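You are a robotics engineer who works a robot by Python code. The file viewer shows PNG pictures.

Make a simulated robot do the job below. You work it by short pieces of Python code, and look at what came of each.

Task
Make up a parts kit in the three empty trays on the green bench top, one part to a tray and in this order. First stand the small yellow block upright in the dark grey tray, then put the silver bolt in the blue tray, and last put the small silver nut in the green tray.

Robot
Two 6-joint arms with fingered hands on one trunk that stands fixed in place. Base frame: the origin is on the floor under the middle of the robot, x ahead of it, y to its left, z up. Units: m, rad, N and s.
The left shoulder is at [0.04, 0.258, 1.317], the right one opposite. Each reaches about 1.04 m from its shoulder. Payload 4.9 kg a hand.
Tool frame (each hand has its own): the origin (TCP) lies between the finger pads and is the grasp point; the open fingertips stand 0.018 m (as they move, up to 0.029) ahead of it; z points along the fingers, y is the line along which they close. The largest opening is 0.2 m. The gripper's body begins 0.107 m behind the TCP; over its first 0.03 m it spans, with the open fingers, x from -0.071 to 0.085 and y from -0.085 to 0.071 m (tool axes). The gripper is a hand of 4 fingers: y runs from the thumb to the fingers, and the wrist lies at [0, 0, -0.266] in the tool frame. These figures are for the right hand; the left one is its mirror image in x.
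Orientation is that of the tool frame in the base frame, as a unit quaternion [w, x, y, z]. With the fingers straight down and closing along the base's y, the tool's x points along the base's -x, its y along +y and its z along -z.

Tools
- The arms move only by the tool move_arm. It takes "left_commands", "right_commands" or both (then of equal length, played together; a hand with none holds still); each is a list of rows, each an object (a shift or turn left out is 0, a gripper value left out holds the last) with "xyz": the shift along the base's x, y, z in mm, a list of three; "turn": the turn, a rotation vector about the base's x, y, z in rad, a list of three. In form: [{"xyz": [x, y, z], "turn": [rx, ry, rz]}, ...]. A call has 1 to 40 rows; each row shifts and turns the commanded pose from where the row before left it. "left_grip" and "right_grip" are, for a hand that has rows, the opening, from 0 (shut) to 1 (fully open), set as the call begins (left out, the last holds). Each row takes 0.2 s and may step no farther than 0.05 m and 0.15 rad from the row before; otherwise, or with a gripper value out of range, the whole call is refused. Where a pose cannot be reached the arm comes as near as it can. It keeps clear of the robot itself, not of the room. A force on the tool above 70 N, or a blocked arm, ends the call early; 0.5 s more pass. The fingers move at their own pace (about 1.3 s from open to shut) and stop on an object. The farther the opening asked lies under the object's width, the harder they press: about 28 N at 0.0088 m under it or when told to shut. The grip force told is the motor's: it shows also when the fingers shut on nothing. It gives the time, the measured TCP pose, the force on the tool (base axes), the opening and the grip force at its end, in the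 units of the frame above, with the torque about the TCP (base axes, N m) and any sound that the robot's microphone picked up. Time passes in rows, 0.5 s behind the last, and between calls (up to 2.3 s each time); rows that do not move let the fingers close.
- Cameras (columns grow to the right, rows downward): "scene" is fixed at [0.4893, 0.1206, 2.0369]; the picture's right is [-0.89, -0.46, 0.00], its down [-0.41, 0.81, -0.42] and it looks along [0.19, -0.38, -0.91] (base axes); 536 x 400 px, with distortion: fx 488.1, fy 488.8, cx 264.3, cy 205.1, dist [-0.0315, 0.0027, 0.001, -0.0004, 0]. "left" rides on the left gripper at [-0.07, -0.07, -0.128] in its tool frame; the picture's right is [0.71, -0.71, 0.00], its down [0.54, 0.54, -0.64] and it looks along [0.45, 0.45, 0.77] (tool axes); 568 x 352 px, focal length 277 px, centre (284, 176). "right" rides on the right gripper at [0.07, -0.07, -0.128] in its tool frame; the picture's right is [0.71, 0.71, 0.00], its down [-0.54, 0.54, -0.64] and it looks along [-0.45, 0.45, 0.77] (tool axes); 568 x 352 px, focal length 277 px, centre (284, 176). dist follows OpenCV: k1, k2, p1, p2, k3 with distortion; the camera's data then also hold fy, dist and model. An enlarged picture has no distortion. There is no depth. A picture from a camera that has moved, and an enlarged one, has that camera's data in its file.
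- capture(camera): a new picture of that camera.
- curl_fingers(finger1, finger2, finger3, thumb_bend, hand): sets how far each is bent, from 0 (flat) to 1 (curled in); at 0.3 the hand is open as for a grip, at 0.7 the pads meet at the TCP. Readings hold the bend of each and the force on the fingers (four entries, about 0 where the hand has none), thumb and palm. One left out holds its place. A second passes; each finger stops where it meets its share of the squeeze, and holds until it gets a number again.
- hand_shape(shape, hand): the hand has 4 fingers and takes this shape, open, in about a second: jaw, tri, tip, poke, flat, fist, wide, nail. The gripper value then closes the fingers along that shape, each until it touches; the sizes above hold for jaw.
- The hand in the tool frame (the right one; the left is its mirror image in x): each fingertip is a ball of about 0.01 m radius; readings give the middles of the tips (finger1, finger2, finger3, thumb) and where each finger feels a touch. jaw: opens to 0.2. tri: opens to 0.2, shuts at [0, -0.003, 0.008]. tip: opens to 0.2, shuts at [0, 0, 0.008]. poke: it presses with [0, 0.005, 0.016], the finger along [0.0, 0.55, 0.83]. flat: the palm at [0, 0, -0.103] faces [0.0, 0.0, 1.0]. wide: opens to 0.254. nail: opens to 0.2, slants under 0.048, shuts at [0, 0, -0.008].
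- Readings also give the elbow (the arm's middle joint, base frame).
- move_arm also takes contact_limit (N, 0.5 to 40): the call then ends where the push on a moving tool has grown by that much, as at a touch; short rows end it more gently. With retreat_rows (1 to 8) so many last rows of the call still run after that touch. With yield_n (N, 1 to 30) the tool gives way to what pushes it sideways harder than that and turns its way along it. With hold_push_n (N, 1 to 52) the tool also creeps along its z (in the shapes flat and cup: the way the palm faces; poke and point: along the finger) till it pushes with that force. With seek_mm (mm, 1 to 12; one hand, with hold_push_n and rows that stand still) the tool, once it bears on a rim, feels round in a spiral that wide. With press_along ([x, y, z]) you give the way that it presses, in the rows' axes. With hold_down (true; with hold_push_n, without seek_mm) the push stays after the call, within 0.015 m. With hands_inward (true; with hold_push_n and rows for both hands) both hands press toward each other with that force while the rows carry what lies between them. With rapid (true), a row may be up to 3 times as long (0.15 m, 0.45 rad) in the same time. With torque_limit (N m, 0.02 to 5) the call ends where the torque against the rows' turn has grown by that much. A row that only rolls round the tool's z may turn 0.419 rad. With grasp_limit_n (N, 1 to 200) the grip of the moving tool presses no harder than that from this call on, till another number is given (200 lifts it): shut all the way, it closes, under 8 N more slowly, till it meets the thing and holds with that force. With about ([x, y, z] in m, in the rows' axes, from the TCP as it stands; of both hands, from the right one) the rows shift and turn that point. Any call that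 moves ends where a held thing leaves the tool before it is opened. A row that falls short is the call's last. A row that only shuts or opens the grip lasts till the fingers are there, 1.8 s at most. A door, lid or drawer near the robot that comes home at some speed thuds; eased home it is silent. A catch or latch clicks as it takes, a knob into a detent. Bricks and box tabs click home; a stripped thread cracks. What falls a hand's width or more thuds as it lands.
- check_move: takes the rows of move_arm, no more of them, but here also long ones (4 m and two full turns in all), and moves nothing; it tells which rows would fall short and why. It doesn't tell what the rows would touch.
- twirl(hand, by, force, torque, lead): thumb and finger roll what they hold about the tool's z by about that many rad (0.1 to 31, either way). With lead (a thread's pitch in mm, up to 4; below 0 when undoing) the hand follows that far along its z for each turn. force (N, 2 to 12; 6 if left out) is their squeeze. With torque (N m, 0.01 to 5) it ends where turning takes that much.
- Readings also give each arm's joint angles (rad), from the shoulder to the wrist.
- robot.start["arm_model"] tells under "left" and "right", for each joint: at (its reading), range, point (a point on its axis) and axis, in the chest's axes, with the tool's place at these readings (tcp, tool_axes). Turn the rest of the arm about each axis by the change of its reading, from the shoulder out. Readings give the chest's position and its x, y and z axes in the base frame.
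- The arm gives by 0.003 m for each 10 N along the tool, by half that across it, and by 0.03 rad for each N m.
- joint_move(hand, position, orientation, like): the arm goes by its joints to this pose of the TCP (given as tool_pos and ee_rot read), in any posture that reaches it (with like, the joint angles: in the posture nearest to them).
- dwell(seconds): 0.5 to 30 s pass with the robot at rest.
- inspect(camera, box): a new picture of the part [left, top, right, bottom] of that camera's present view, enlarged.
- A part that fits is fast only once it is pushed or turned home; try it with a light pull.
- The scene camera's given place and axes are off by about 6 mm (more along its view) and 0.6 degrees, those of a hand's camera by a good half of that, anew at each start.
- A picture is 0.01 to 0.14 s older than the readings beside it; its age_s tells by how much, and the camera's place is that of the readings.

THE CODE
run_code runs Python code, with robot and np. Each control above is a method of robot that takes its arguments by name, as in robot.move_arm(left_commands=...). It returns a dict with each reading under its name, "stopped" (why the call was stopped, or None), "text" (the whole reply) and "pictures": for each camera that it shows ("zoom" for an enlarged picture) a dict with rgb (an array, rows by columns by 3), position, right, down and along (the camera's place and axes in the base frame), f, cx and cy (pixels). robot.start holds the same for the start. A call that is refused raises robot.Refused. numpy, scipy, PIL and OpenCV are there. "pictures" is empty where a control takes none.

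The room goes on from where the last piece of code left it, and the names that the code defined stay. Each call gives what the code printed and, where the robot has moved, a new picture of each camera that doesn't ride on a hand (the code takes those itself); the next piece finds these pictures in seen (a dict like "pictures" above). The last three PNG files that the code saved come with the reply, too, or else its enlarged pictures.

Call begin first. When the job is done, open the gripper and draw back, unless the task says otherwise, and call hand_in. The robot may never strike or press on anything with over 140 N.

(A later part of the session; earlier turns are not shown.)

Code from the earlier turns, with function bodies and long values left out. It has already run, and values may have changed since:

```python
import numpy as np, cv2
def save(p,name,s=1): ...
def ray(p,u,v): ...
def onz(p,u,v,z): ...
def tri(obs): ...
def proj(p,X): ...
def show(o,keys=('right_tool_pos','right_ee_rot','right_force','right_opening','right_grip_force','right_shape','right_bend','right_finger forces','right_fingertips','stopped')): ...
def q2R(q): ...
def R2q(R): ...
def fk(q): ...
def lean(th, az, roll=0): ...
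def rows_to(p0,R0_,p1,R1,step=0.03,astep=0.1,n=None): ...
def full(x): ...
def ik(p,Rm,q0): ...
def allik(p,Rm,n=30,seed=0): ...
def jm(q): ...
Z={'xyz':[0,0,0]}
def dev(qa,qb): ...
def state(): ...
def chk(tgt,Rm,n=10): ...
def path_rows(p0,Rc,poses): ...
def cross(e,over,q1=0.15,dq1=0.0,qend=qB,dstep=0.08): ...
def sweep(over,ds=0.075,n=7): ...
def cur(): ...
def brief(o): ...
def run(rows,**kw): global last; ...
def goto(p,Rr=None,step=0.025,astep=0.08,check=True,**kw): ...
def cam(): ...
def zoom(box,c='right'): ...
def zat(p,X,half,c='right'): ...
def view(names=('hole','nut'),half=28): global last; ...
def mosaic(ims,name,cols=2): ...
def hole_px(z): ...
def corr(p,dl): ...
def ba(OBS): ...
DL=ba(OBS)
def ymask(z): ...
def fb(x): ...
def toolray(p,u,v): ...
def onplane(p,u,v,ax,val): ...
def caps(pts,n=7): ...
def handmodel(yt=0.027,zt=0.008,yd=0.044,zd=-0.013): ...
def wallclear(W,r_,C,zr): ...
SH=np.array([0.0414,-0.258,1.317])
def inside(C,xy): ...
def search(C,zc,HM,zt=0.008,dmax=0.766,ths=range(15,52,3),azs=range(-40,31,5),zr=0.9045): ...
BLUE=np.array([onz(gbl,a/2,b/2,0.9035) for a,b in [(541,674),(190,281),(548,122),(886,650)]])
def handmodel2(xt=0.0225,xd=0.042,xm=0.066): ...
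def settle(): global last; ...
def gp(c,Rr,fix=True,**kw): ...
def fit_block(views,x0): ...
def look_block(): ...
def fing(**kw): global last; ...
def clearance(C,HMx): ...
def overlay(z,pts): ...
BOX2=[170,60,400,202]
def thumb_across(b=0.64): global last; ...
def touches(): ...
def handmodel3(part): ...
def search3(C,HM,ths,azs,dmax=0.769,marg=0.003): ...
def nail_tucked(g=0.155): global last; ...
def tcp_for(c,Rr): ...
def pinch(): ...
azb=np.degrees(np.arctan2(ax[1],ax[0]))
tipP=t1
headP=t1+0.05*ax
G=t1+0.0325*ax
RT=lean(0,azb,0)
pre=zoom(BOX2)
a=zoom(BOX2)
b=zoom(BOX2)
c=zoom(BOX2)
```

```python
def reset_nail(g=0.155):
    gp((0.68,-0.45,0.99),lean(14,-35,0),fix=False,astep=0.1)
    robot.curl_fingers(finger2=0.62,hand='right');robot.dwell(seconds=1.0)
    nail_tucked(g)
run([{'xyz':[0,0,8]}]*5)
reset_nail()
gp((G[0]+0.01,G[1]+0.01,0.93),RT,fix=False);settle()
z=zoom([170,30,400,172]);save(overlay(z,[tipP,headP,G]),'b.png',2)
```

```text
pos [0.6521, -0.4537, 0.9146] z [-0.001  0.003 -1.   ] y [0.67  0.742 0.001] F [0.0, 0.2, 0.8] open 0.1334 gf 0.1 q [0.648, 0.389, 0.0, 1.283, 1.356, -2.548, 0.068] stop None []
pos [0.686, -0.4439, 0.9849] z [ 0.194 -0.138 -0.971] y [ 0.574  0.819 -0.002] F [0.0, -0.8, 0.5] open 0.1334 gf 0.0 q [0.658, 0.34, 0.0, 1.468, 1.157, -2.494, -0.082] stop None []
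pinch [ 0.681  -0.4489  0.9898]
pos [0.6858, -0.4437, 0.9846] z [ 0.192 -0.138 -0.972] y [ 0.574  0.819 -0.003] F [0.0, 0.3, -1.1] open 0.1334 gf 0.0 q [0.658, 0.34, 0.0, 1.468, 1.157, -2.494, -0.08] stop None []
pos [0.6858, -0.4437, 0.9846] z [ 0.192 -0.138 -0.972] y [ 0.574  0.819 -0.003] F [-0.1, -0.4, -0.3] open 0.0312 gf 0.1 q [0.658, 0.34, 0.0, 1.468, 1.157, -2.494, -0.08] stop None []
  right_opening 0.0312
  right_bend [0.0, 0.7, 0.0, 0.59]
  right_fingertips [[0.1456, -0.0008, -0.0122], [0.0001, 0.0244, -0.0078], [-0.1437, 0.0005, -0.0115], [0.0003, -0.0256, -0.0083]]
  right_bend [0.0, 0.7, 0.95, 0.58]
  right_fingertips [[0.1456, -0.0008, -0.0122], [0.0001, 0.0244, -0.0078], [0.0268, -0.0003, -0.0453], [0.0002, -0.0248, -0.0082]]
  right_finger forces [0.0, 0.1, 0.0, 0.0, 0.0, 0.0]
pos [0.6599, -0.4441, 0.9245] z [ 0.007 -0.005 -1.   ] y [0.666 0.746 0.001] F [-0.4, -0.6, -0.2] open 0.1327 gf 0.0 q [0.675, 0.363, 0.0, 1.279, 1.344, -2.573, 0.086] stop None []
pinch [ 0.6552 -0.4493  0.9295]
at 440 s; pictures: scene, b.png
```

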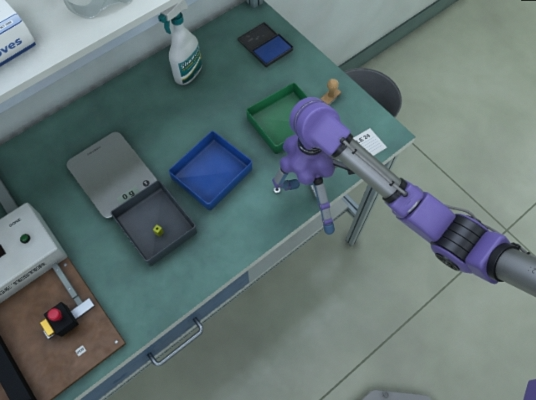

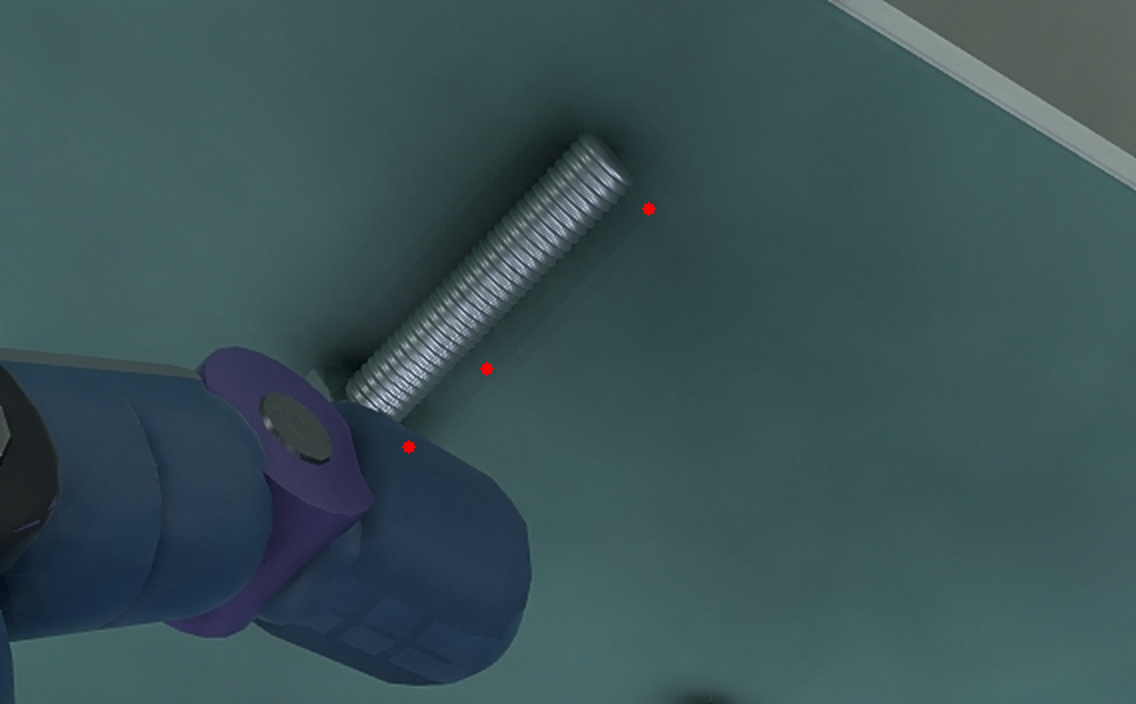

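```python
def set_bolt(z,tp,hp):
    global tipP,headP,G,RT,azb
    q=corr(z,DL)
    t1=onz(q,tp[0]/2,tp[1]/2,0.8648);h1=onz(q,hp[0]/2,hp[1]/2,0.8675)
    ax=(h1-t1)/np.linalg.norm(h1-t1);azb=np.degrees(np.arctan2(ax[1],ax[0]))
    tipP=t1;headP=t1+0.05*ax;G=t1+0.0325*ax;print(t1,G,azb);RT=lean(0,azb,0)
set_bolt(z,(606,160),(372,403))
OFF=np.array([0,-0.009,-0.005])
gp((G[0],G[1],0.886),RT,step=0.008)
run([{'xyz':[0,0,-2.5]}]*4,contact_limit=3)
o=run([{'xyz':[0,0,-1]}]*14,contact_limit=3);settle();print(pinch());touches()
z=zoom(BOX2)
run([Z],grasp_limit_n=7)
last=robot.curl_fingers(finger2=0.825,hand='right');touches()
for i in range(4):
    last=robot.dwell(seconds=1.2);touches()
pre=zoom(BOX2);mosaic([overlay(z,[tipP,headP,G]),pre],'b.png')
```

```text
[ 0.6165 -0.4431  0.8648] [ 0.6409 -0.4645  0.8666] -41.33631759313586
pos [0.6486, -0.4564, 0.8823] z [ 0.005  0.002 -1.   ] y [0.665 0.747 0.005] F [0.2, 0.7, 0.8] open 0.1327 gf 0.0 q [0.606, 0.391, 0.0, 1.265, 1.262, -2.416, -0.042] stop None []
pos [0.646, -0.4595, 0.8794] z [-0.005 -0.002 -1.   ] y [ 0.659  0.752 -0.005] F [0.0, 0.1, -0.1] open 0.1327 gf 0.1 q [0.606, 0.391, 0.0, 1.26, 1.258, -2.421, -0.049] stop None []
pos [0.6459, -0.4562, 0.8819] z [-0.005 -0.002 -1.   ] y [ 0.659  0.752 -0.005] F [-0.3, 0.2, 0.2] open 0.1327 gf 0.1 q [0.606, 0.387, 0.0, 1.265, 1.264, -2.429, -0.042] stop None []
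pinch [ 0.64   -0.4629  0.8869]
pos [0.646, -0.4574, 0.8726] z [-0.005 -0.002 -1.   ] y [ 0.659  0.752 -0.005] F [-1.3, 0.0, -0.5] open 0.1327 gf 0.1 q [0.6, 0.384, 0.0, 1.25, 1.23, -2.391, -0.073] stop None []
pos [0.6466, -0.4576, 0.8614] z [-0.005 -0.002 -1.   ] y [ 0.659  0.752 -0.005] F [0.0, 0.7, 0.7] open 0.1326 gf 0.3 q [0.592, 0.38, 0.0, 1.236, 1.201, -2.353, -0.103] stop stopped in row 14 (right hand): the force on the tool changed by as much as was asked; the commanded pose now lies on the row's line, as far along as the tool got []
[ 0.6407 -0.4645  0.8665]
  right_tool_pos [0.6466, -0.4577, 0.8615]
  right_bend [0.0, 0.7, 1.0, 0.58]
  right_fingertips [[0.1456, -0.0008, -0.0122], [0.0001, 0.0244, -0.0078], [0.0263, -0.0002, -0.0572], [0.0004, -0.0248, -0.0082]]
  right_finger forces [0.0, 0.2, 0.1, 0.0, 0.5, 0.0]
  right_touch [None, None, None, [-0.0021, -0.0187, 0.0018]]
  right_mean force [0.35, 0.02, 1.2]
  base touch [array([ 0.6358, -0.4732,  0.8598])]
pos [0.6466, -0.4576, 0.8615] z [-0.005 -0.002 -1.   ] y [ 0.659  0.752 -0.005] F [1.0, -0.9, 2.2] open 0.1327 gf 0.6 q [0.592, 0.38, 0.0, 1.236, 1.201, -2.353, -0.103] stop None []
  right_tool_pos [0.6467, -0.4576, 0.8616]
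  right_bend [0.0, 0.72, 1.0, 0.57]
  right_fingertips [[0.1456, -0.0008, -0.0122], [-0.0015, 0.0194, -0.0081], [0.0263, -0.0002, -0.0572], [0.0004, -0.0248, -0.0082]]
  right_finger forces [0.0, 0.6, 0.0, 0.0, 0.8, 0.0]
  right_touch [None, [-0.0012, 0.0187, 0.0006], None, [-0.0017, -0.0197, 0.0021]]
  right_mean force [0.22, 0.37, 1.23]
  base touch [array([ 0.6599, -0.4443,  0.861 ]), array([ 0.635 , -0.4735,  0.8595])]
  right_tool_pos [0.6466, -0.4576, 0.8616]
  right_bend [0.0, 0.73, 1.0, 0.57]
  right_fingertips [[0.1456, -0.0008, -0.0122], [-0.0013, 0.0155, -0.0072], [0.0263, -0.0002, -0.0572], [-0.0003, -0.0248, -0.0088]]
  right_finger forces [0.0, 0.0, 0.0, 0.0, 1.0, 0.1]
  right_touch [None, None, None, [-0.001, -0.019, 0.0026]]
  right_mean force [0.03, 0.25, 1.24]
  base touch [array([ 0.6348, -0.4726,  0.8591])]
  right_tool_pos [0.6466, -0.4577, 0.8615]
  right_bend [0.0, 0.73, 1.0, 0.58]
  right_fingertips [[0.1456, -0.0008, -0.0122], [-0.0013, 0.0155, -0.0072], [0.0263, -0.0002, -0.0572], [0.0001, -0.0258, -0.0074]]
  right_finger forces [0.0, 0.1, 0.0, 0.0, 0.9, 0.0]
  right_touch [None, None, None, [-0.001, -0.02, 0.0008]]
  right_mean force [-0.02, 0.03, 0.74]
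  base touch [array([ 0.6342, -0.4734,  0.8608])]
  right_tool_pos [0.6466, -0.4576, 0.8615]
  right_bend [0.0, 0.73, 1.0, 0.57]
  right_fingertips [[0.1456, -0.0008, -0.0122], [-0.0013, 0.0155, -0.0072], [0.0263, -0.0002, -0.0572], [0.0001, -0.0258, -0.0074]]
  right_finger forces [0.0, 0.0, 0.1, 0.1, 0.9, 0.0]
  right_touch [None, None, None, [-0.0013, -0.0185, 0.0005]]
  right_mean force [-0.18, 0.08, 0.97]
  base touch [array([ 0.6354, -0.4724,  0.8611])]
  right_tool_pos [0.6466, -0.4576, 0.8615]
  right_bend [0.0, 0.73, 1.0, 0.57]
  right_fingertips [[0.1456, -0.0008, -0.0122], [-0.0013, 0.0155, -0.0072], [0.0263, -0.0002, -0.0572], [-0.0001, -0.0251, -0.0088]]
  right_finger forces [0.0, 0.1, 0.0, 0.0, 0.9, 0.1]
  right_touch [None, None, None, [-0.0011, -0.0195, 0.0009]]
  right_mean force [0.07, 0.07, 0.9]
  base touch [array([ 0.6346, -0.473 ,  0.8607])]
at 456 s; pictures: scene, b.png
```

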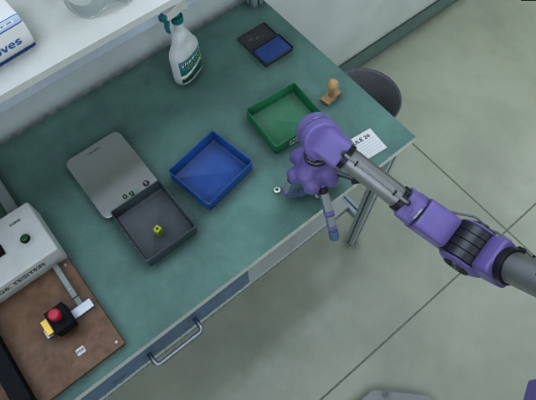

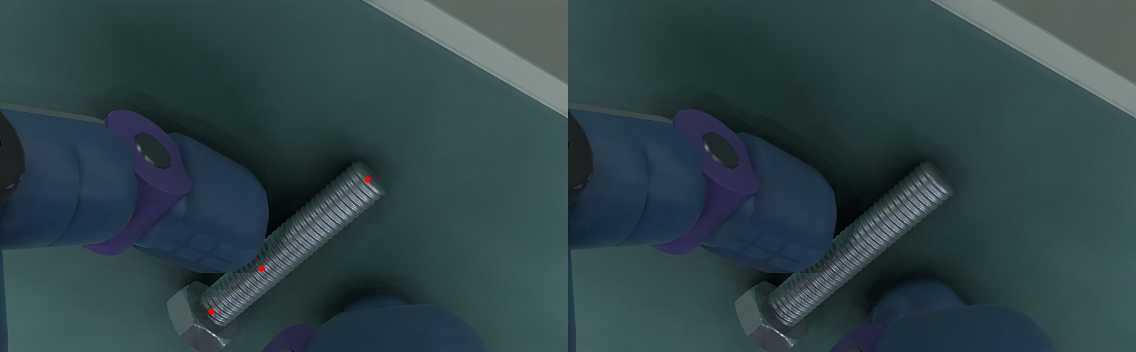

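```python
def tl():
    ft=last['right_fingertips'];print(last['right_tool_pos'],'f2',ft[1],'th',ft[3],'F',last['right_finger forces'][1],last['right_finger forces'][4],'touch',last.get('right_touch'),'mean',last.get('right_mean force'))
for i in range(5):
    robot.curl_fingers(finger2=0.825,hand='right');last=robot.dwell(seconds=2.5);tl()
    if last['right_fingertips'][1][1]<0.005 and last['right_finger forces'][1]>1.2: break
pre=zoom(BOX2);save(pre,'b.png',2)
```

```text
[0.6465, -0.4572, 0.8623] f2 [-0.0001, 0.0004, -0.0085] th [0.0, -0.0262, -0.008] F 3.2 2.0 touch [None, [0.0001, -0.0068, -0.0018], None, [-0.0001, -0.0185, -0.0035]] mean [0.28, 0.39, 1.66]
at 460 s; pictures: scene, b.png
```

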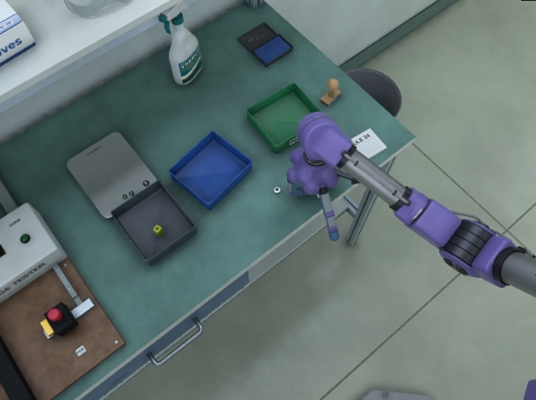

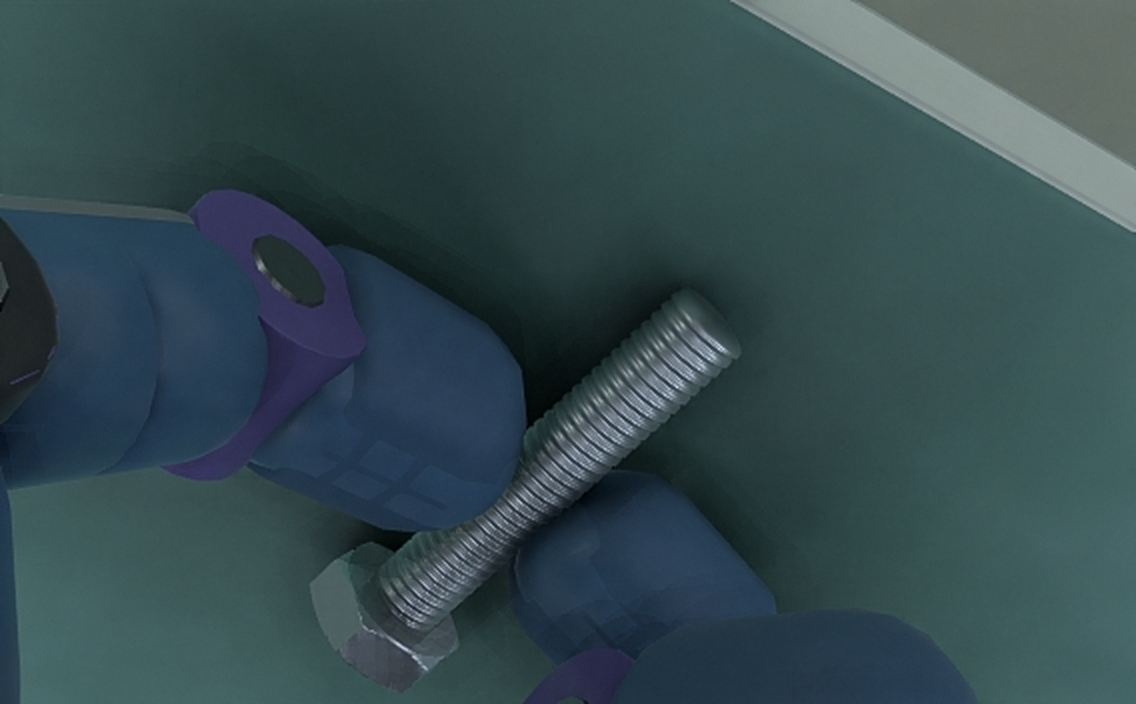

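```python
ims=[pre]
for i in range(5):
    last=robot.move_arm(right_commands=[{'xyz':[0,0,0.75]}]*2);st=last['stopped'];last=robot.dwell(seconds=1.0);tl()
    ims.append(zoom(BOX2))
    if st or last['right_finger forces'][1]<0.6: print(st);break
mosaic(ims,'b.png')
```

```text
[0.6464, -0.4575, 0.8639] f2 [-0.0019, 0.0001, -0.0072] th [0.0004, -0.0264, -0.0066] F 1.3 1.2 touch [None, [-0.001, -0.0089, -0.0063], None, [-0.0006, -0.0178, -0.0045]] mean [-0.05, 0.06, 0.33]
[0.647, -0.4565, 0.8646] f2 [-0.0017, -0.0008, -0.0067] th [0.0009, -0.026, -0.0061] F 1.3 1.4 touch [None, [-0.0014, -0.01, -0.0046], None, [-0.002, -0.0188, -0.0038]] mean [-0.36, 0.33, 0.49]
[0.6461, -0.4578, 0.8657] f2 [-0.0017, -0.0008, -0.0067] th [0.0002, -0.0254, -0.0073] F 0.9 0.9 touch [None, [-0.001, -0.0101, -0.0038], None, [-0.0011, -0.0172, -0.004]] mean [-0.12, -0.05, 0.03]
[0.6462, -0.4565, 0.8677] f2 [-0.0045, -0.0041, -0.0072] th [0.0002, -0.0254, -0.0073] F 1.6 0.9 touch [None, [-0.0038, -0.0107, -0.0018], None, [-0.0013, -0.0182, -0.0024]] mean [0.33, 0.13, 0.59]
[0.6461, -0.4565, 0.8698] f2 [-0.0049, -0.0054, -0.0067] th [-0.0003, -0.0269, -0.0069] F 1.9 1.3 touch [None, [-0.0029, -0.011, 0.0011], None, [-0.0056, -0.0209, 0.0016]] mean [0.16, 0.12, 0.59]
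at 468 s; pictures: scene, b.png
```

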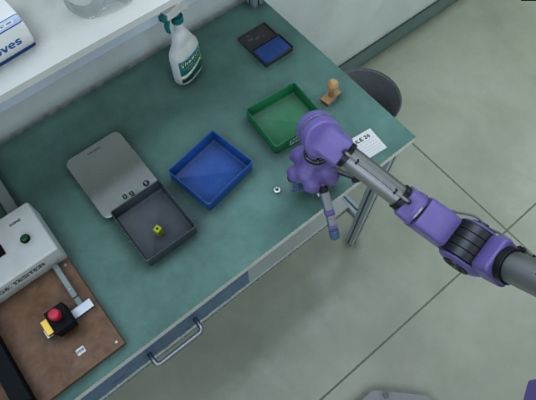

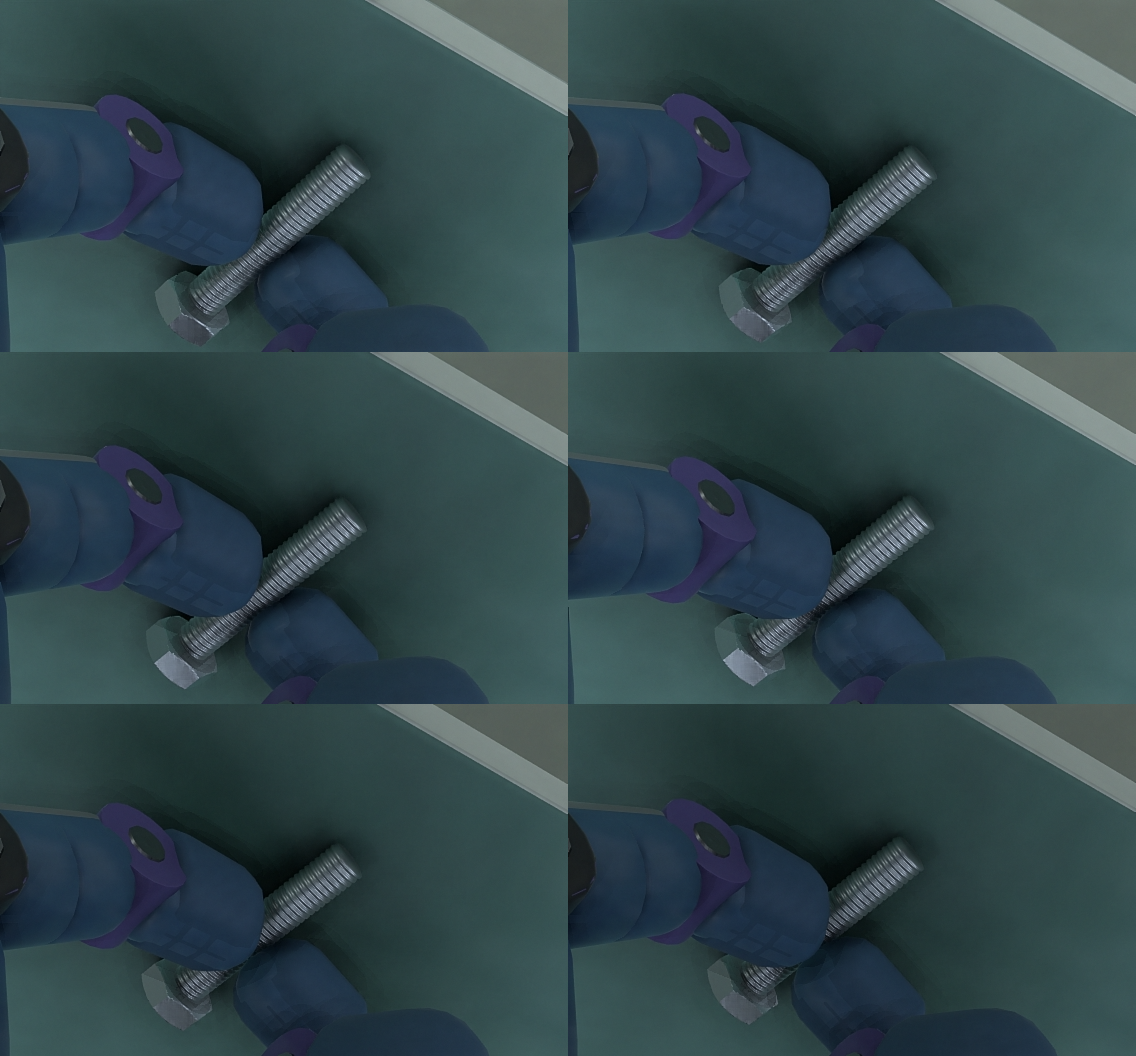

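```python
run([{'xyz':[0,0,-1.3]}]*2,grasp_limit_n=7);last=robot.dwell(seconds=1);tl()
run([Z],grasp_limit_n=16)
robot.curl_fingers(finger2=0.83,hand='right');last=robot.dwell(seconds=2.5);tl()
pre=zoom(BOX2);save(pre,'b.png',2)
```

```text
pos [0.6463, -0.4564, 0.8688] z [-0.005 -0.002 -1.   ] y [ 0.659  0.752 -0.005] F [-0.6, 0.9, 4.2] open 0.1332 gf 3.7 q [0.599, 0.382, 0.0, 1.246, 1.22, -2.379, -0.082] stop None []
[0.6466, -0.4553, 0.868] f2 [-0.0049, -0.0054, -0.0067] th [-0.0003, -0.0269, -0.0069] F 3.9 2.7 touch [None, [-0.003, -0.0121, 0.0005], None, [-0.0043, -0.0207, 0.0007]] mean [-0.38, 0.32, 3.7]
pos [0.6466, -0.4553, 0.868] z [-0.003 -0.003 -1.   ] y [ 0.659  0.752 -0.004] F [-0.5, 0.1, 4.5] open 0.1331 gf 3.5 q [0.599, 0.382, 0.0, 1.246, 1.218, -2.377, -0.082] stop None []
[0.6467, -0.4552, 0.8677] f2 [-0.0008, -0.0071, -0.008] th [0.0005, -0.0279, -0.007] F 5.5 5.2 touch [None, [-0.0014, -0.0129, 0.0007], None, [-0.0011, -0.0217, 0.0001]] mean [0.63, 0.52, 2.92]
at 474 s; pictures: scene, b.png
```

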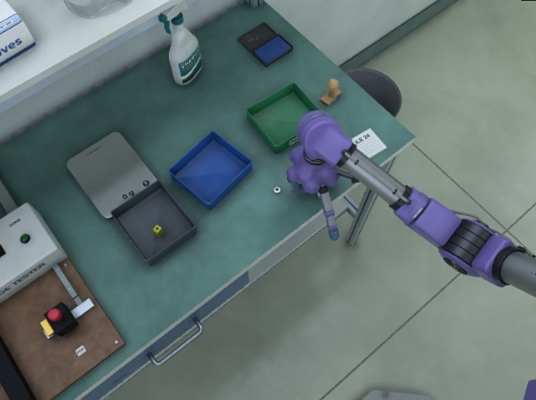

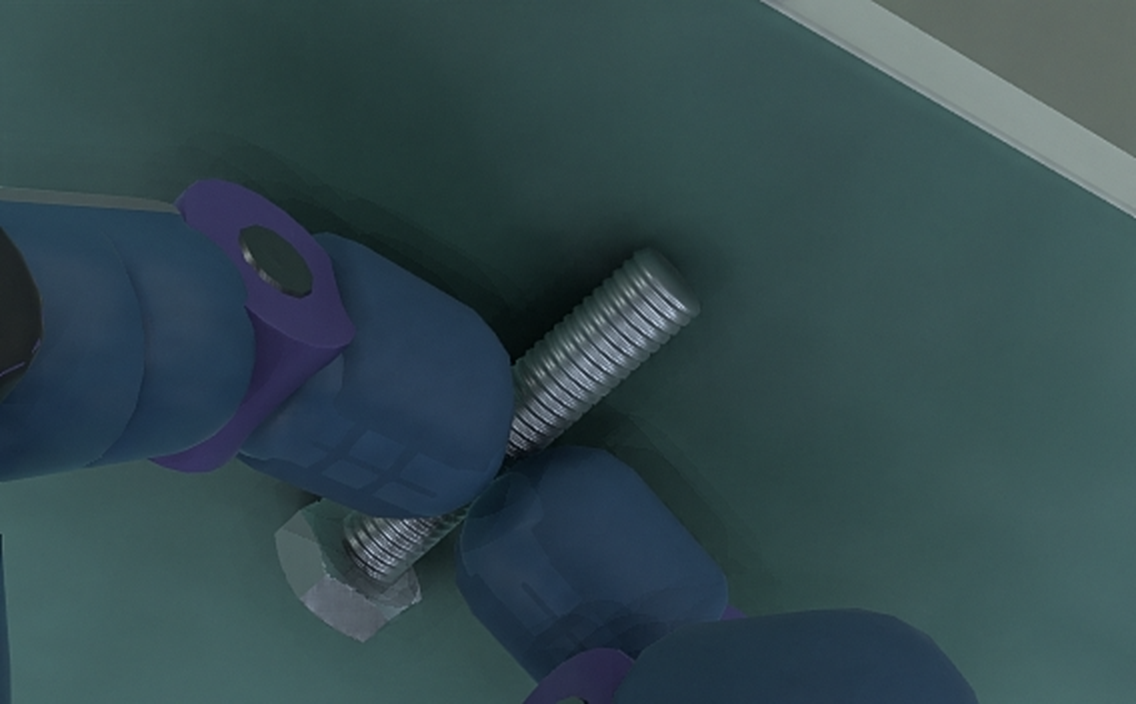

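```python
ims=[pre]
for i in range(5):
    last=robot.move_arm(right_commands=[{'xyz':[0,0,1.0]}]*2);st=last['stopped'];last=robot.dwell(seconds=1.0);tl()
    ims.append(zoom(BOX2))
    if st or last['right_finger forces'][1]<0.6: print(st);break
mosaic(ims,'b.png')
```

```text
[0.6466, -0.4552, 0.8679] f2 [-0.0008, -0.0071, -0.008] th [0.0005, -0.0279, -0.007] F 4.4 4.8 touch [None, [-0.0015, -0.0131, 0.0014], None, [0.0002, -0.0215, 0.001]] mean [0.08, -0.3, 1.02]
[0.6468, -0.4565, 0.87] f2 [-0.0008, -0.0071, -0.008] th [0.0002, -0.0277, -0.0075] F 3.4 3.5 touch [None, [-0.001, -0.013, 0.0014], None, [-0.0005, -0.0222, 0.0008]] mean [-0.21, -0.19, -0.51]
[0.6458, -0.4568, 0.8709] f2 [-0.0008, -0.0071, -0.008] th [0.0002, -0.0277, -0.0075] F 3.2 3.5 touch [None, [-0.0009, -0.0132, 0.0021], None, [-0.0014, -0.0221, 0.0007]] mean [0.11, 0.04, -0.29]
[0.6455, -0.4567, 0.8754] f2 [-0.0008, -0.0071, -0.008] th [0.0002, -0.0277, -0.0075] F 3.2 3.5 touch [None, [-0.0011, -0.0131, 0.0019], None, [-0.0003, -0.0216, 0.0015]] mean [-0.17, -0.08, -0.44]
[0.6452, -0.4568, 0.8766] f2 [-0.0008, -0.0071, -0.008] th [0.001, -0.0269, -0.0069] F 3.2 3.5 touch [None, [-0.0021, -0.0127, 0.0021], None, [-0.0009, -0.0225, 0.0012]] mean [-0.14, -0.08, -0.52]
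at 482 s; pictures: scene, b.png
```

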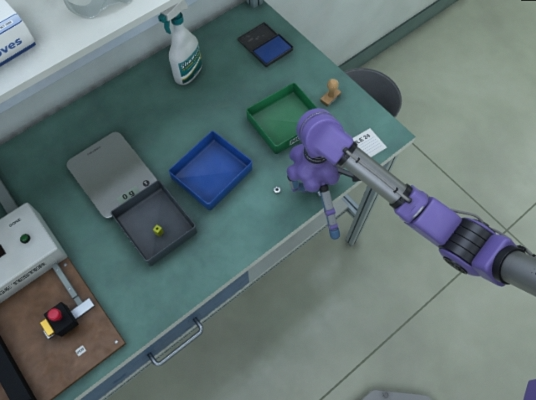

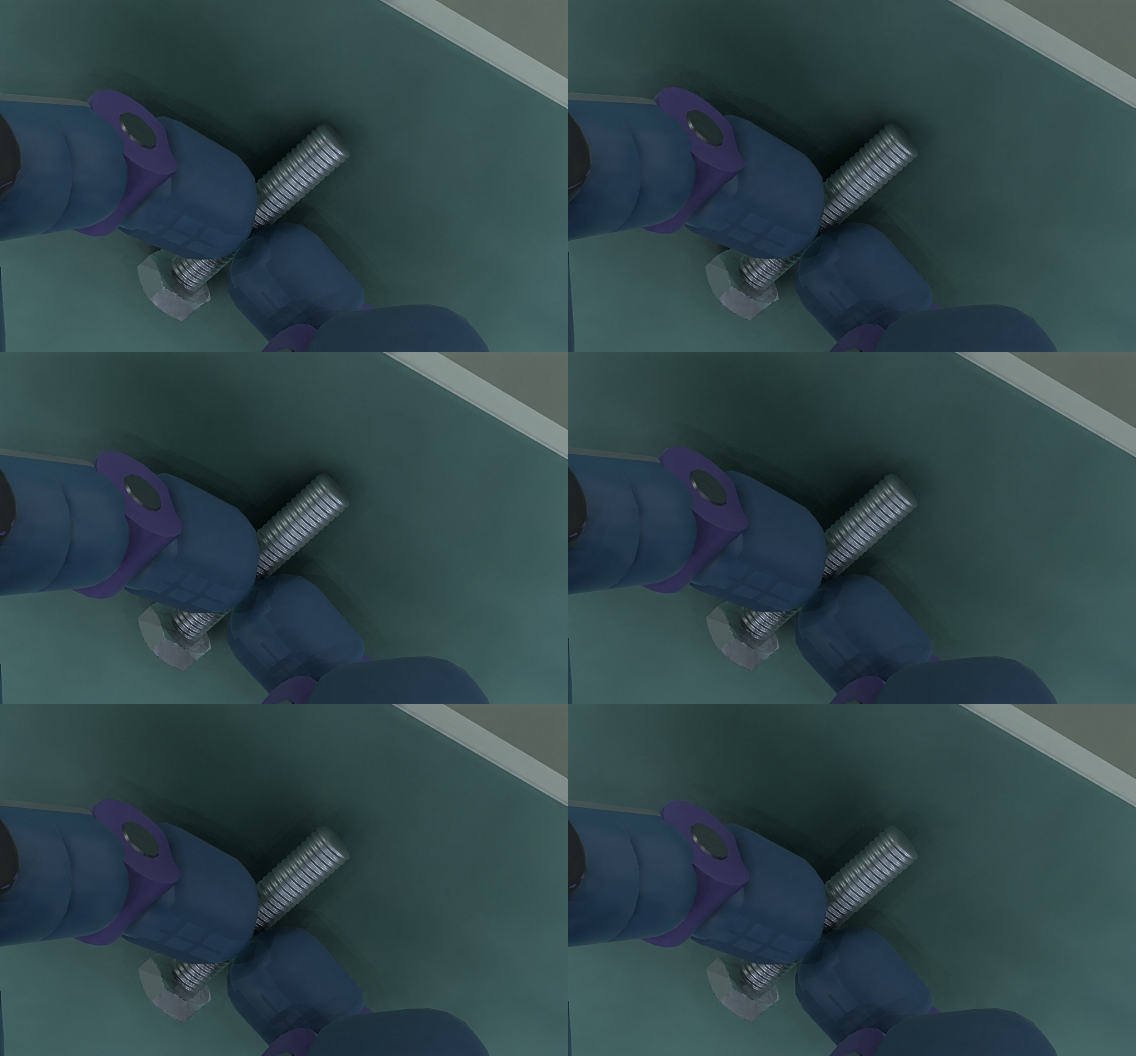

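```python
last=robot.dwell(seconds=6);tl()
def model4(part,yc):
    M=caps([((0,-.027,-.007),.011),((0,-.052,-.014),.0125),((0,-.075,-.047),.013),((0,-.057,-.108),.013)])
    M+=caps([((0,-.007,-.008),.011),((0,.018,-.02),.0125),((0,.05,-.049),.013),((0,.057,-.108),.013)])
    M+=caps([((0,.01,.004),.011),((0,.033,-.014),.0125),((0,.06,-.048),.013)])
    M+=caps([((-.057,0,-.108),.013),((-.041,0,-.054),.013),((-.002,0,-.047),.0125),((.026,0,-.057),.011)])
    M+=[np.r_[.06*np.cos(a),.06*np.sin(a),-.13,.027] for a in np.linspace(0,6.28,12)]
    if part=='bolt': M+=caps([((.028,yc,.001),.005),((-.021,yc,.001),.009)])
    return np.array(M)
def search4(C,HM,c0,ths,azs,dmax=0.768,marg=0.003,zmin=0.869):
    cx,cy=C.mean(0)[:2];out=[]
    for th in ths:
      b=None
      for az in azs:
        Rr=lean(th,az,180);Wl=(HM[:,:3]-c0)@Rr.T
        for x in np.arange(cx-0.075,cx+0.02,0.004):
          for y in np.arange(cy-0.04,cy+0.05,0.005):
            if inside(C,np.array([x,y])).min()<0.02: continue
            for zc in np.arange(zmin,0.895 if b is None else b[0]+0.0001,0.0015):
                c=np.array([x,y,zc])
                if np.linalg.norm(c-Rr@c0-0.266*Rr[:,2]-SH)>dmax: continue
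                W=Wl+c;cl=wallclear(W,HM[:,3],C,0.9035).min()
                if cl>marg:
                    if (b is None or zc<b[0]-1e-6 or cl>b[1]) and all(inside(C,w[:2]).min()>0 for w in W[W[:,2]<0.895][::3]):
                        b=(zc,cl,th,az,x,y,inside(C,c[:2]).round(3))
                    break
      if b: print(round(b[0],4),round(b[1],4),b[2],b[3],round(b[4],3),round(b[5],3),b[6])
HM4=model4('bolt',-.0175);c0=np.array([0,-.0175,.001])
search4(BLUE,HM4,c0,range(16,40,3),range(-25,16,5))
```

```text
[0.6452, -0.4568, 0.8766] f2 [-0.0008, -0.0071, -0.008] th [0.0003, -0.0283, -0.0074] F 3.6 3.9 touch [None, [-0.0018, -0.0137, 0.0017], None, [-0.0008, -0.0219, 0.0014]] mean [-0.02, 0.03, -0.45]
0.8855 0.0042 19 -20 0.87 -0.367 [0.109 0.088 0.034 0.076]
0.8795 0.0033 22 -20 0.87 -0.367 [0.109 0.088 0.034 0.076]
0.881 0.0033 25 -15 0.87 -0.362 [0.111 0.093 0.033 0.072]
0.8825 0.0033 28 -15 0.87 -0.362 [0.111 0.093 0.033 0.072]
0.884 0.0034 31 -15 0.87 -0.362 [0.111 0.093 0.033 0.072]
0.884 0.0037 34 -5 0.918 -0.382 [0.059 0.085 0.084 0.079]
0.884 0.0038 37 5 0.922 -0.367 [0.059 0.101 0.084 0.063]
at 488 s; pictures: scene
```

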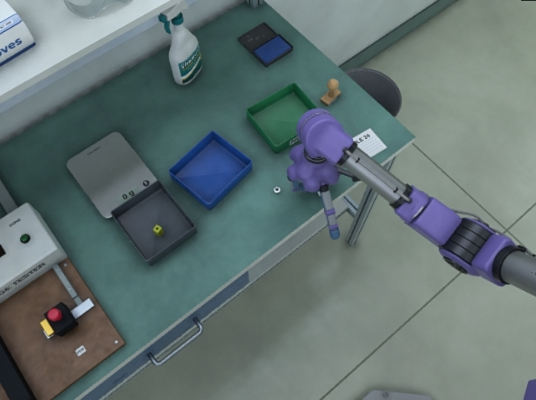

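```python
OFF=c0.copy()
RBL=lean(23,-17,180);cB=np.array([0.872,-0.366,0.881])
q,e=ik(tcp_for(cB,RBL),RBL,[1,0.15,0,0.6,0.45,-1.3,2]);print(q.round(2),e,np.linalg.norm(tcp_for(cB,RBL)-0.266*RBL[:,2]-SH))
print(wallclear((HM4[:,:3]-c0)@RBL.T+cB,HM4[:,3],BLUE,0.9035).min())
run([{'xyz':[0,0,2]}]*2+[{'xyz':[0.8,0.3,3.2]}]*14+[{'xyz':[0,0,1.5]}]);settle();tl()
if last['right_finger forces'][1]>2:
    P,Rr=cur()
    tot=np.radians(-17+180-360-azb)   # clockwise from above
    print(np.degrees(tot))
    n=36;w=np.minimum(1,np.minimum(np.arange(1,n+1),np.arange(n,0,-1))/3);w=w/w.sum()
    rows=[{'xyz':[float(45*k),float(35*k),float(3*k)],'turn':[0,0,float(tot*k)]} for k in w]
    t=robot.check_move(right_commands=rows)['text'];print(t)
    if 'every row' in t: run(rows);settle();tl()
save(zoom(BOX2),'a.png',2)
```

```text
[ 1.    0.13  0.    0.6   0.4  -1.43  2.18] 5.3623142109512085e-11 0.7561286076944901
0.003392566804947595
pos [0.6579, -0.4529, 0.9273] z [-0.005 -0.002 -1.   ] y [ 0.659  0.752 -0.005] F [0.3, 0.7, -0.3] open 0.1335 gf 4.2 q [0.679, 0.38, 0.0, 1.269, 1.372, -2.588, 0.082] stop None []
[0.658, -0.4529, 0.9272] f2 [-0.0023, -0.0081, -0.008] th [0.0003, -0.0283, -0.0074] F 3.5 3.7 touch [None, [-0.0008, -0.0125, 0.0021], None, [-0.0007, -0.0224, 0.001]] mean [0.26, -0.23, -0.19]
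-155.66368240686415
every row is in reach
right fingertips at the last pose, as now bent (base frame): [[0.842, -0.461, 0.943], [0.702, -0.41, 0.938], [0.727, -0.426, 0.987], [0.71, -0.392, 0.937]]
pos [0.702, -0.4181, 0.93] z [-0.001 -0.006 -1.   ] y [-0.287 -0.958  0.006] F [-0.2, 0.4, -1.1] open 0.1337 gf 3.2 q [0.805, 0.276, 0.0, 1.1, 1.164, -2.475, 2.695] stop None []
[0.7019, -0.4182, 0.9299] f2 [-0.0023, -0.0081, -0.008] th [0.0003, -0.0283, -0.0074] F 3.4 3.8 touch [None, [-0.0001, -0.0129, 0.0021], None, [-0.0006, -0.0224, 0.0017]] mean [-0.24, 0.11, -0.73]
at 500 s; pictures: scene, a.png
```

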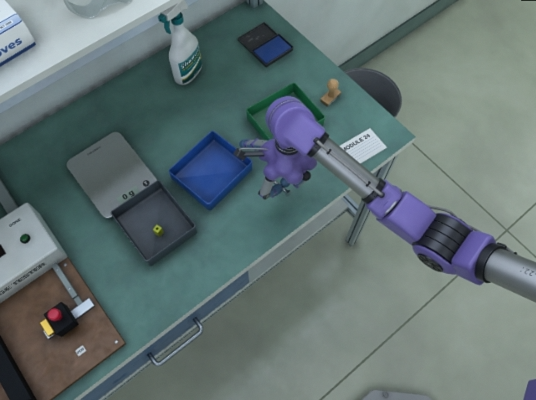

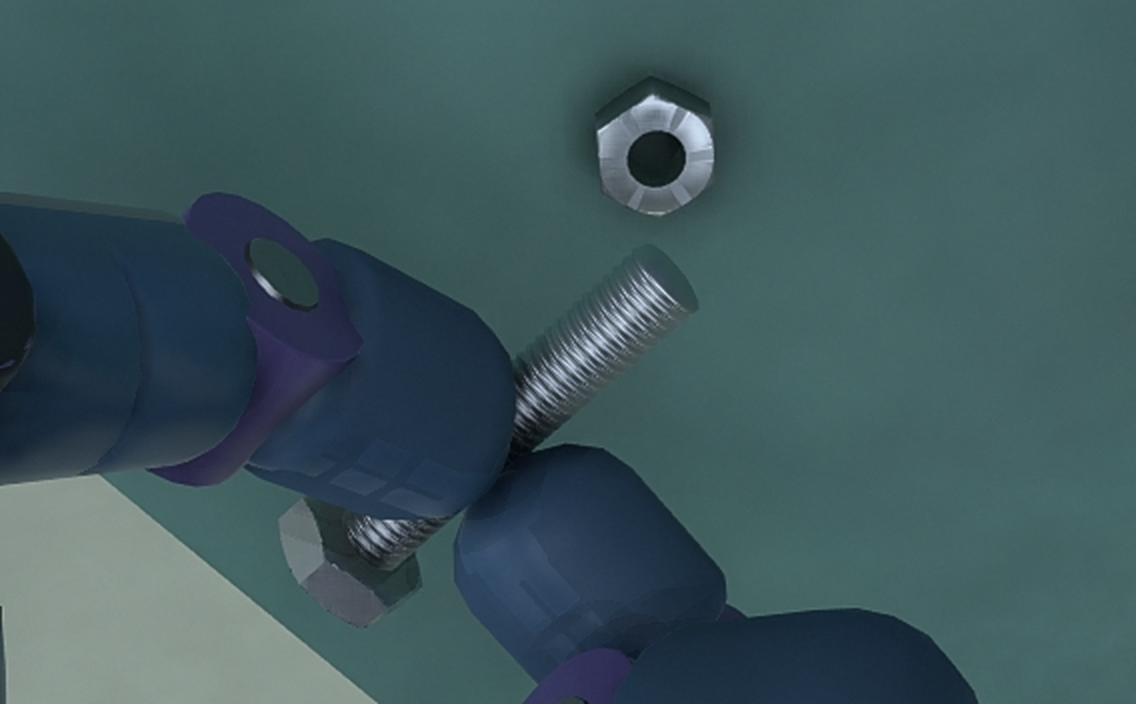

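```python
zn=zoom(BOX2);qn_=corr(zn,DL);print('nut',onz(qn_,657/2,158/2,0.8678))
NUTV=zn
RBL=lean(21.5,-17,180)
print(np.linalg.norm(tcp_for(cB,RBL)-0.266*RBL[:,2]-SH),wallclear((HM4[:,:3]-c0)@RBL.T+cB,HM4[:,3],BLUE,0.9035).min())
gp((cB[0],cB[1],0.94),RBL,step=0.007,astep=0.03,fix=False);settle();tl()
p=cam();im=p['rgb'].copy();q=corr(p,DL)
im=cv2.resize(im,None,fx=2,fy=2,interpolation=cv2.INTER_CUBIC)
for a,b in zip(BLUE,np.roll(BLUE,-1,0)):
    for t in np.linspace(0,1,9):
        X=a+(b-a)*t
        if (X-q['position'])@q['along']>0.02: cv2.circle(im,tuple(int(v*2+0.5) for v in proj(q,X)),2,(255,0,0),-1)
save(im,'a.png')
```

```text
nut [ 0.7255 -0.4165  0.8678]
0.761648514772878 0.0041517666332882815
pos [0.8658, -0.3843, 0.9389] z [ 0.354 -0.104 -0.93 ] y [-0.297 -0.955 -0.007] F [0.8, -0.3, -0.6] open 0.1337 gf 4.2 q [1.051, 0.138, 0.0, 0.661, 0.48, -1.606, 2.243] stop None []
pinch [ 0.8713 -0.3677  0.9381]
[0.8658, -0.3845, 0.9393] f2 [-0.0023, -0.0081, -0.008] th [0.0003, -0.0283, -0.0074] F 3.6 3.8 touch [None, [-0.0002, -0.0127, 0.0025], None, [0.0001, -0.023, 0.0026]] mean [0.01, -0.12, -0.89]
at 507 s; pictures: scene, a.png
```

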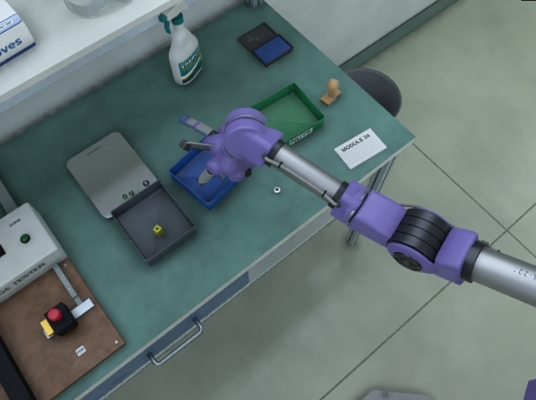

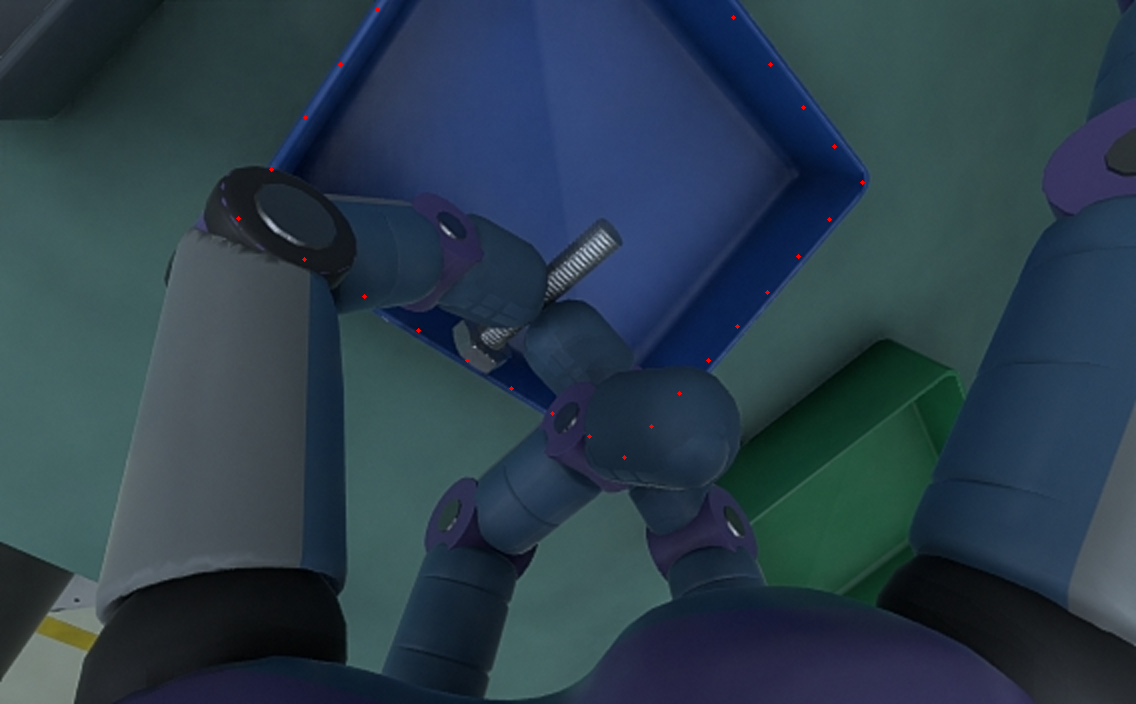

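```python
gp((cB[0],cB[1],0.890),RBL,step=0.004,fix=False,contact_limit=2.5);settle();print(pinch());tl()
a=zoom([150,80,410,241])
def clear4(C,HM):
    P,Rr=cur();return wallclear(HM[:,:3]@Rr.T+P,HM[:,3],C,0.9035).min()
print(clear4(BLUE,HM4))
for i in range(7):
    last=robot.move_arm(right_commands=[{'xyz':[0,0,-0.9]}]*2,contact_limit=2.0);st=last['stopped'];last=robot.dwell(seconds=1.0)
    print(pinch(),round(clear4(BLUE,HM4),4),last['right_finger forces'],last['right_mean force'],st)
    if st or last['right_mean force'][2]>-0.15 or last['right_finger forces'][2]>0.3 or pinch()[2]<0.8775: break
b=zoom([150,80,410,241]);mosaic([a,b],'a.png');save(b,'b.png',2)
```

```text
pos [0.8673, -0.3824, 0.8935] z [ 0.348 -0.105 -0.932] y [-0.297 -0.955 -0.004] F [0.1, -0.4, -1.1] open 0.1338 gf 4.2 q [1.072, 0.133, 0.0, 0.508, 0.412, -1.442, 2.182] stop None []
pinch [ 0.8728 -0.3658  0.8926]
[ 0.8727 -0.3657  0.8924]
[0.8672, -0.3823, 0.8933] f2 [-0.0023, -0.0081, -0.008] th [0.0003, -0.0283, -0.0074] F 3.3 3.8 touch [None, [0.0, -0.0134, 0.0017], None, [-0.0007, -0.0221, 0.0024]] mean [-0.26, -0.46, -0.54]
0.007013120415168952
[ 0.8734 -0.3666  0.8912] 0.0079 [0.1, 3.5, 0.0, 0.0, 3.8, 0.0] [0.15, 0.41, -0.18] None
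[ 0.8744 -0.3657  0.8882] 0.0086 [0.0, 3.3, 0.1, 0.0, 3.6, 0.0] [-0.18, 0.22, -0.37] None
[ 0.8736 -0.3663  0.8873] 0.008 [0.0, 3.3, 0.0, 0.1, 3.7, 0.1] [-0.12, 0.07, -0.66] None
[ 0.8744 -0.3647  0.8848] 0.0077 [0.0, 3.4, 0.0, 0.1, 3.8, 0.0] [0.1, -0.19, -0.13] None
at 518 s; pictures: scene, a.png, b.png
```

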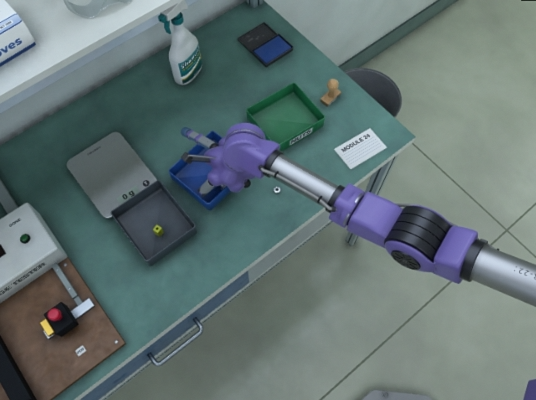

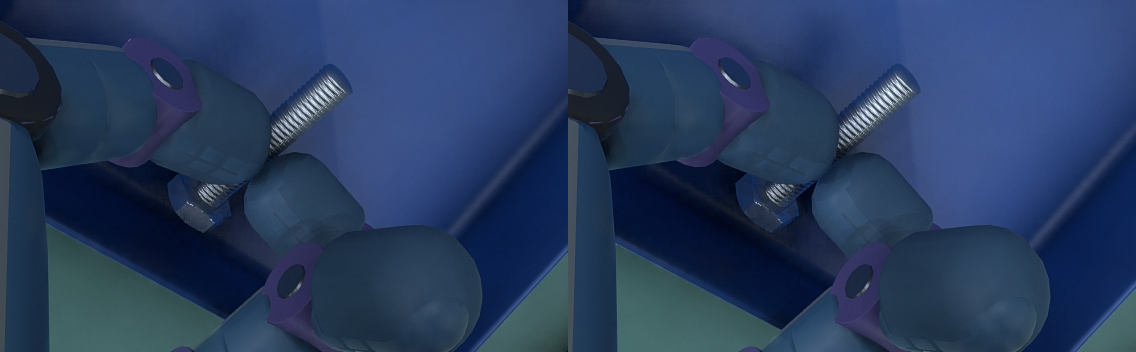

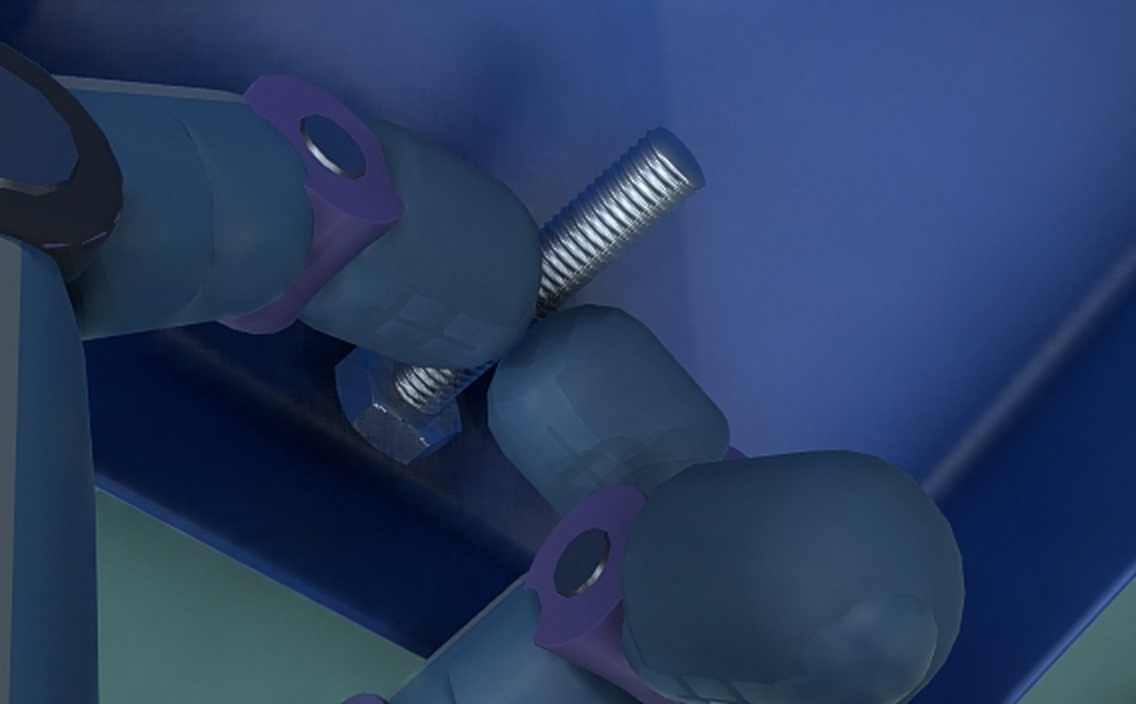

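```python
ims=[b]
for i in range(5):
    last=robot.move_arm(right_commands=[{'xyz':[0,0,-0.9]}]*2,contact_limit=2.0);st=last['stopped'];last=robot.dwell(seconds=2.0)
    print(pinch(),round(clear4(BLUE,HM4),4),last['right_finger forces'],last['right_mean force'],last['right_touch'],st)
    ims.append(zoom([150,80,410,241]))
    if st or last['right_mean force'][2]>0.15 or last['right_finger forces'][2]>0.3 or pinch()[2]<0.878: break
mosaic(ims,'a.png')
```

```text
[ 0.8725 -0.3658  0.8835] 0.0065 [0.0, 3.6, 0.0, 0.1, 3.6, 0.1] [0.09, -0.01, 0.03] [None, [0.0005, -0.0133, 0.0025], None, [-0.0013, -0.0218, 0.0029]] None
[ 0.8743 -0.366   0.8792] 0.002 [0.1, 3.4, 0.0, 0.0, 3.5, 0.0] [-0.01, -0.05, -0.2] [None, [-0.0021, -0.0126, 0.0022], None, [-0.0013, -0.0232, 0.0032]] None
[ 0.8738 -0.3657  0.8797] 0.0028 [0.0, 3.5, 1.3, 0.0, 3.5, 0.0] [-0.31, -0.05, 1.04] [None, [-0.0028, -0.0129, 0.0017], [-0.0284, -0.0002, -0.037], [-0.0028, -0.0232, 0.003]] None
at 526 s; pictures: scene, a.png
```

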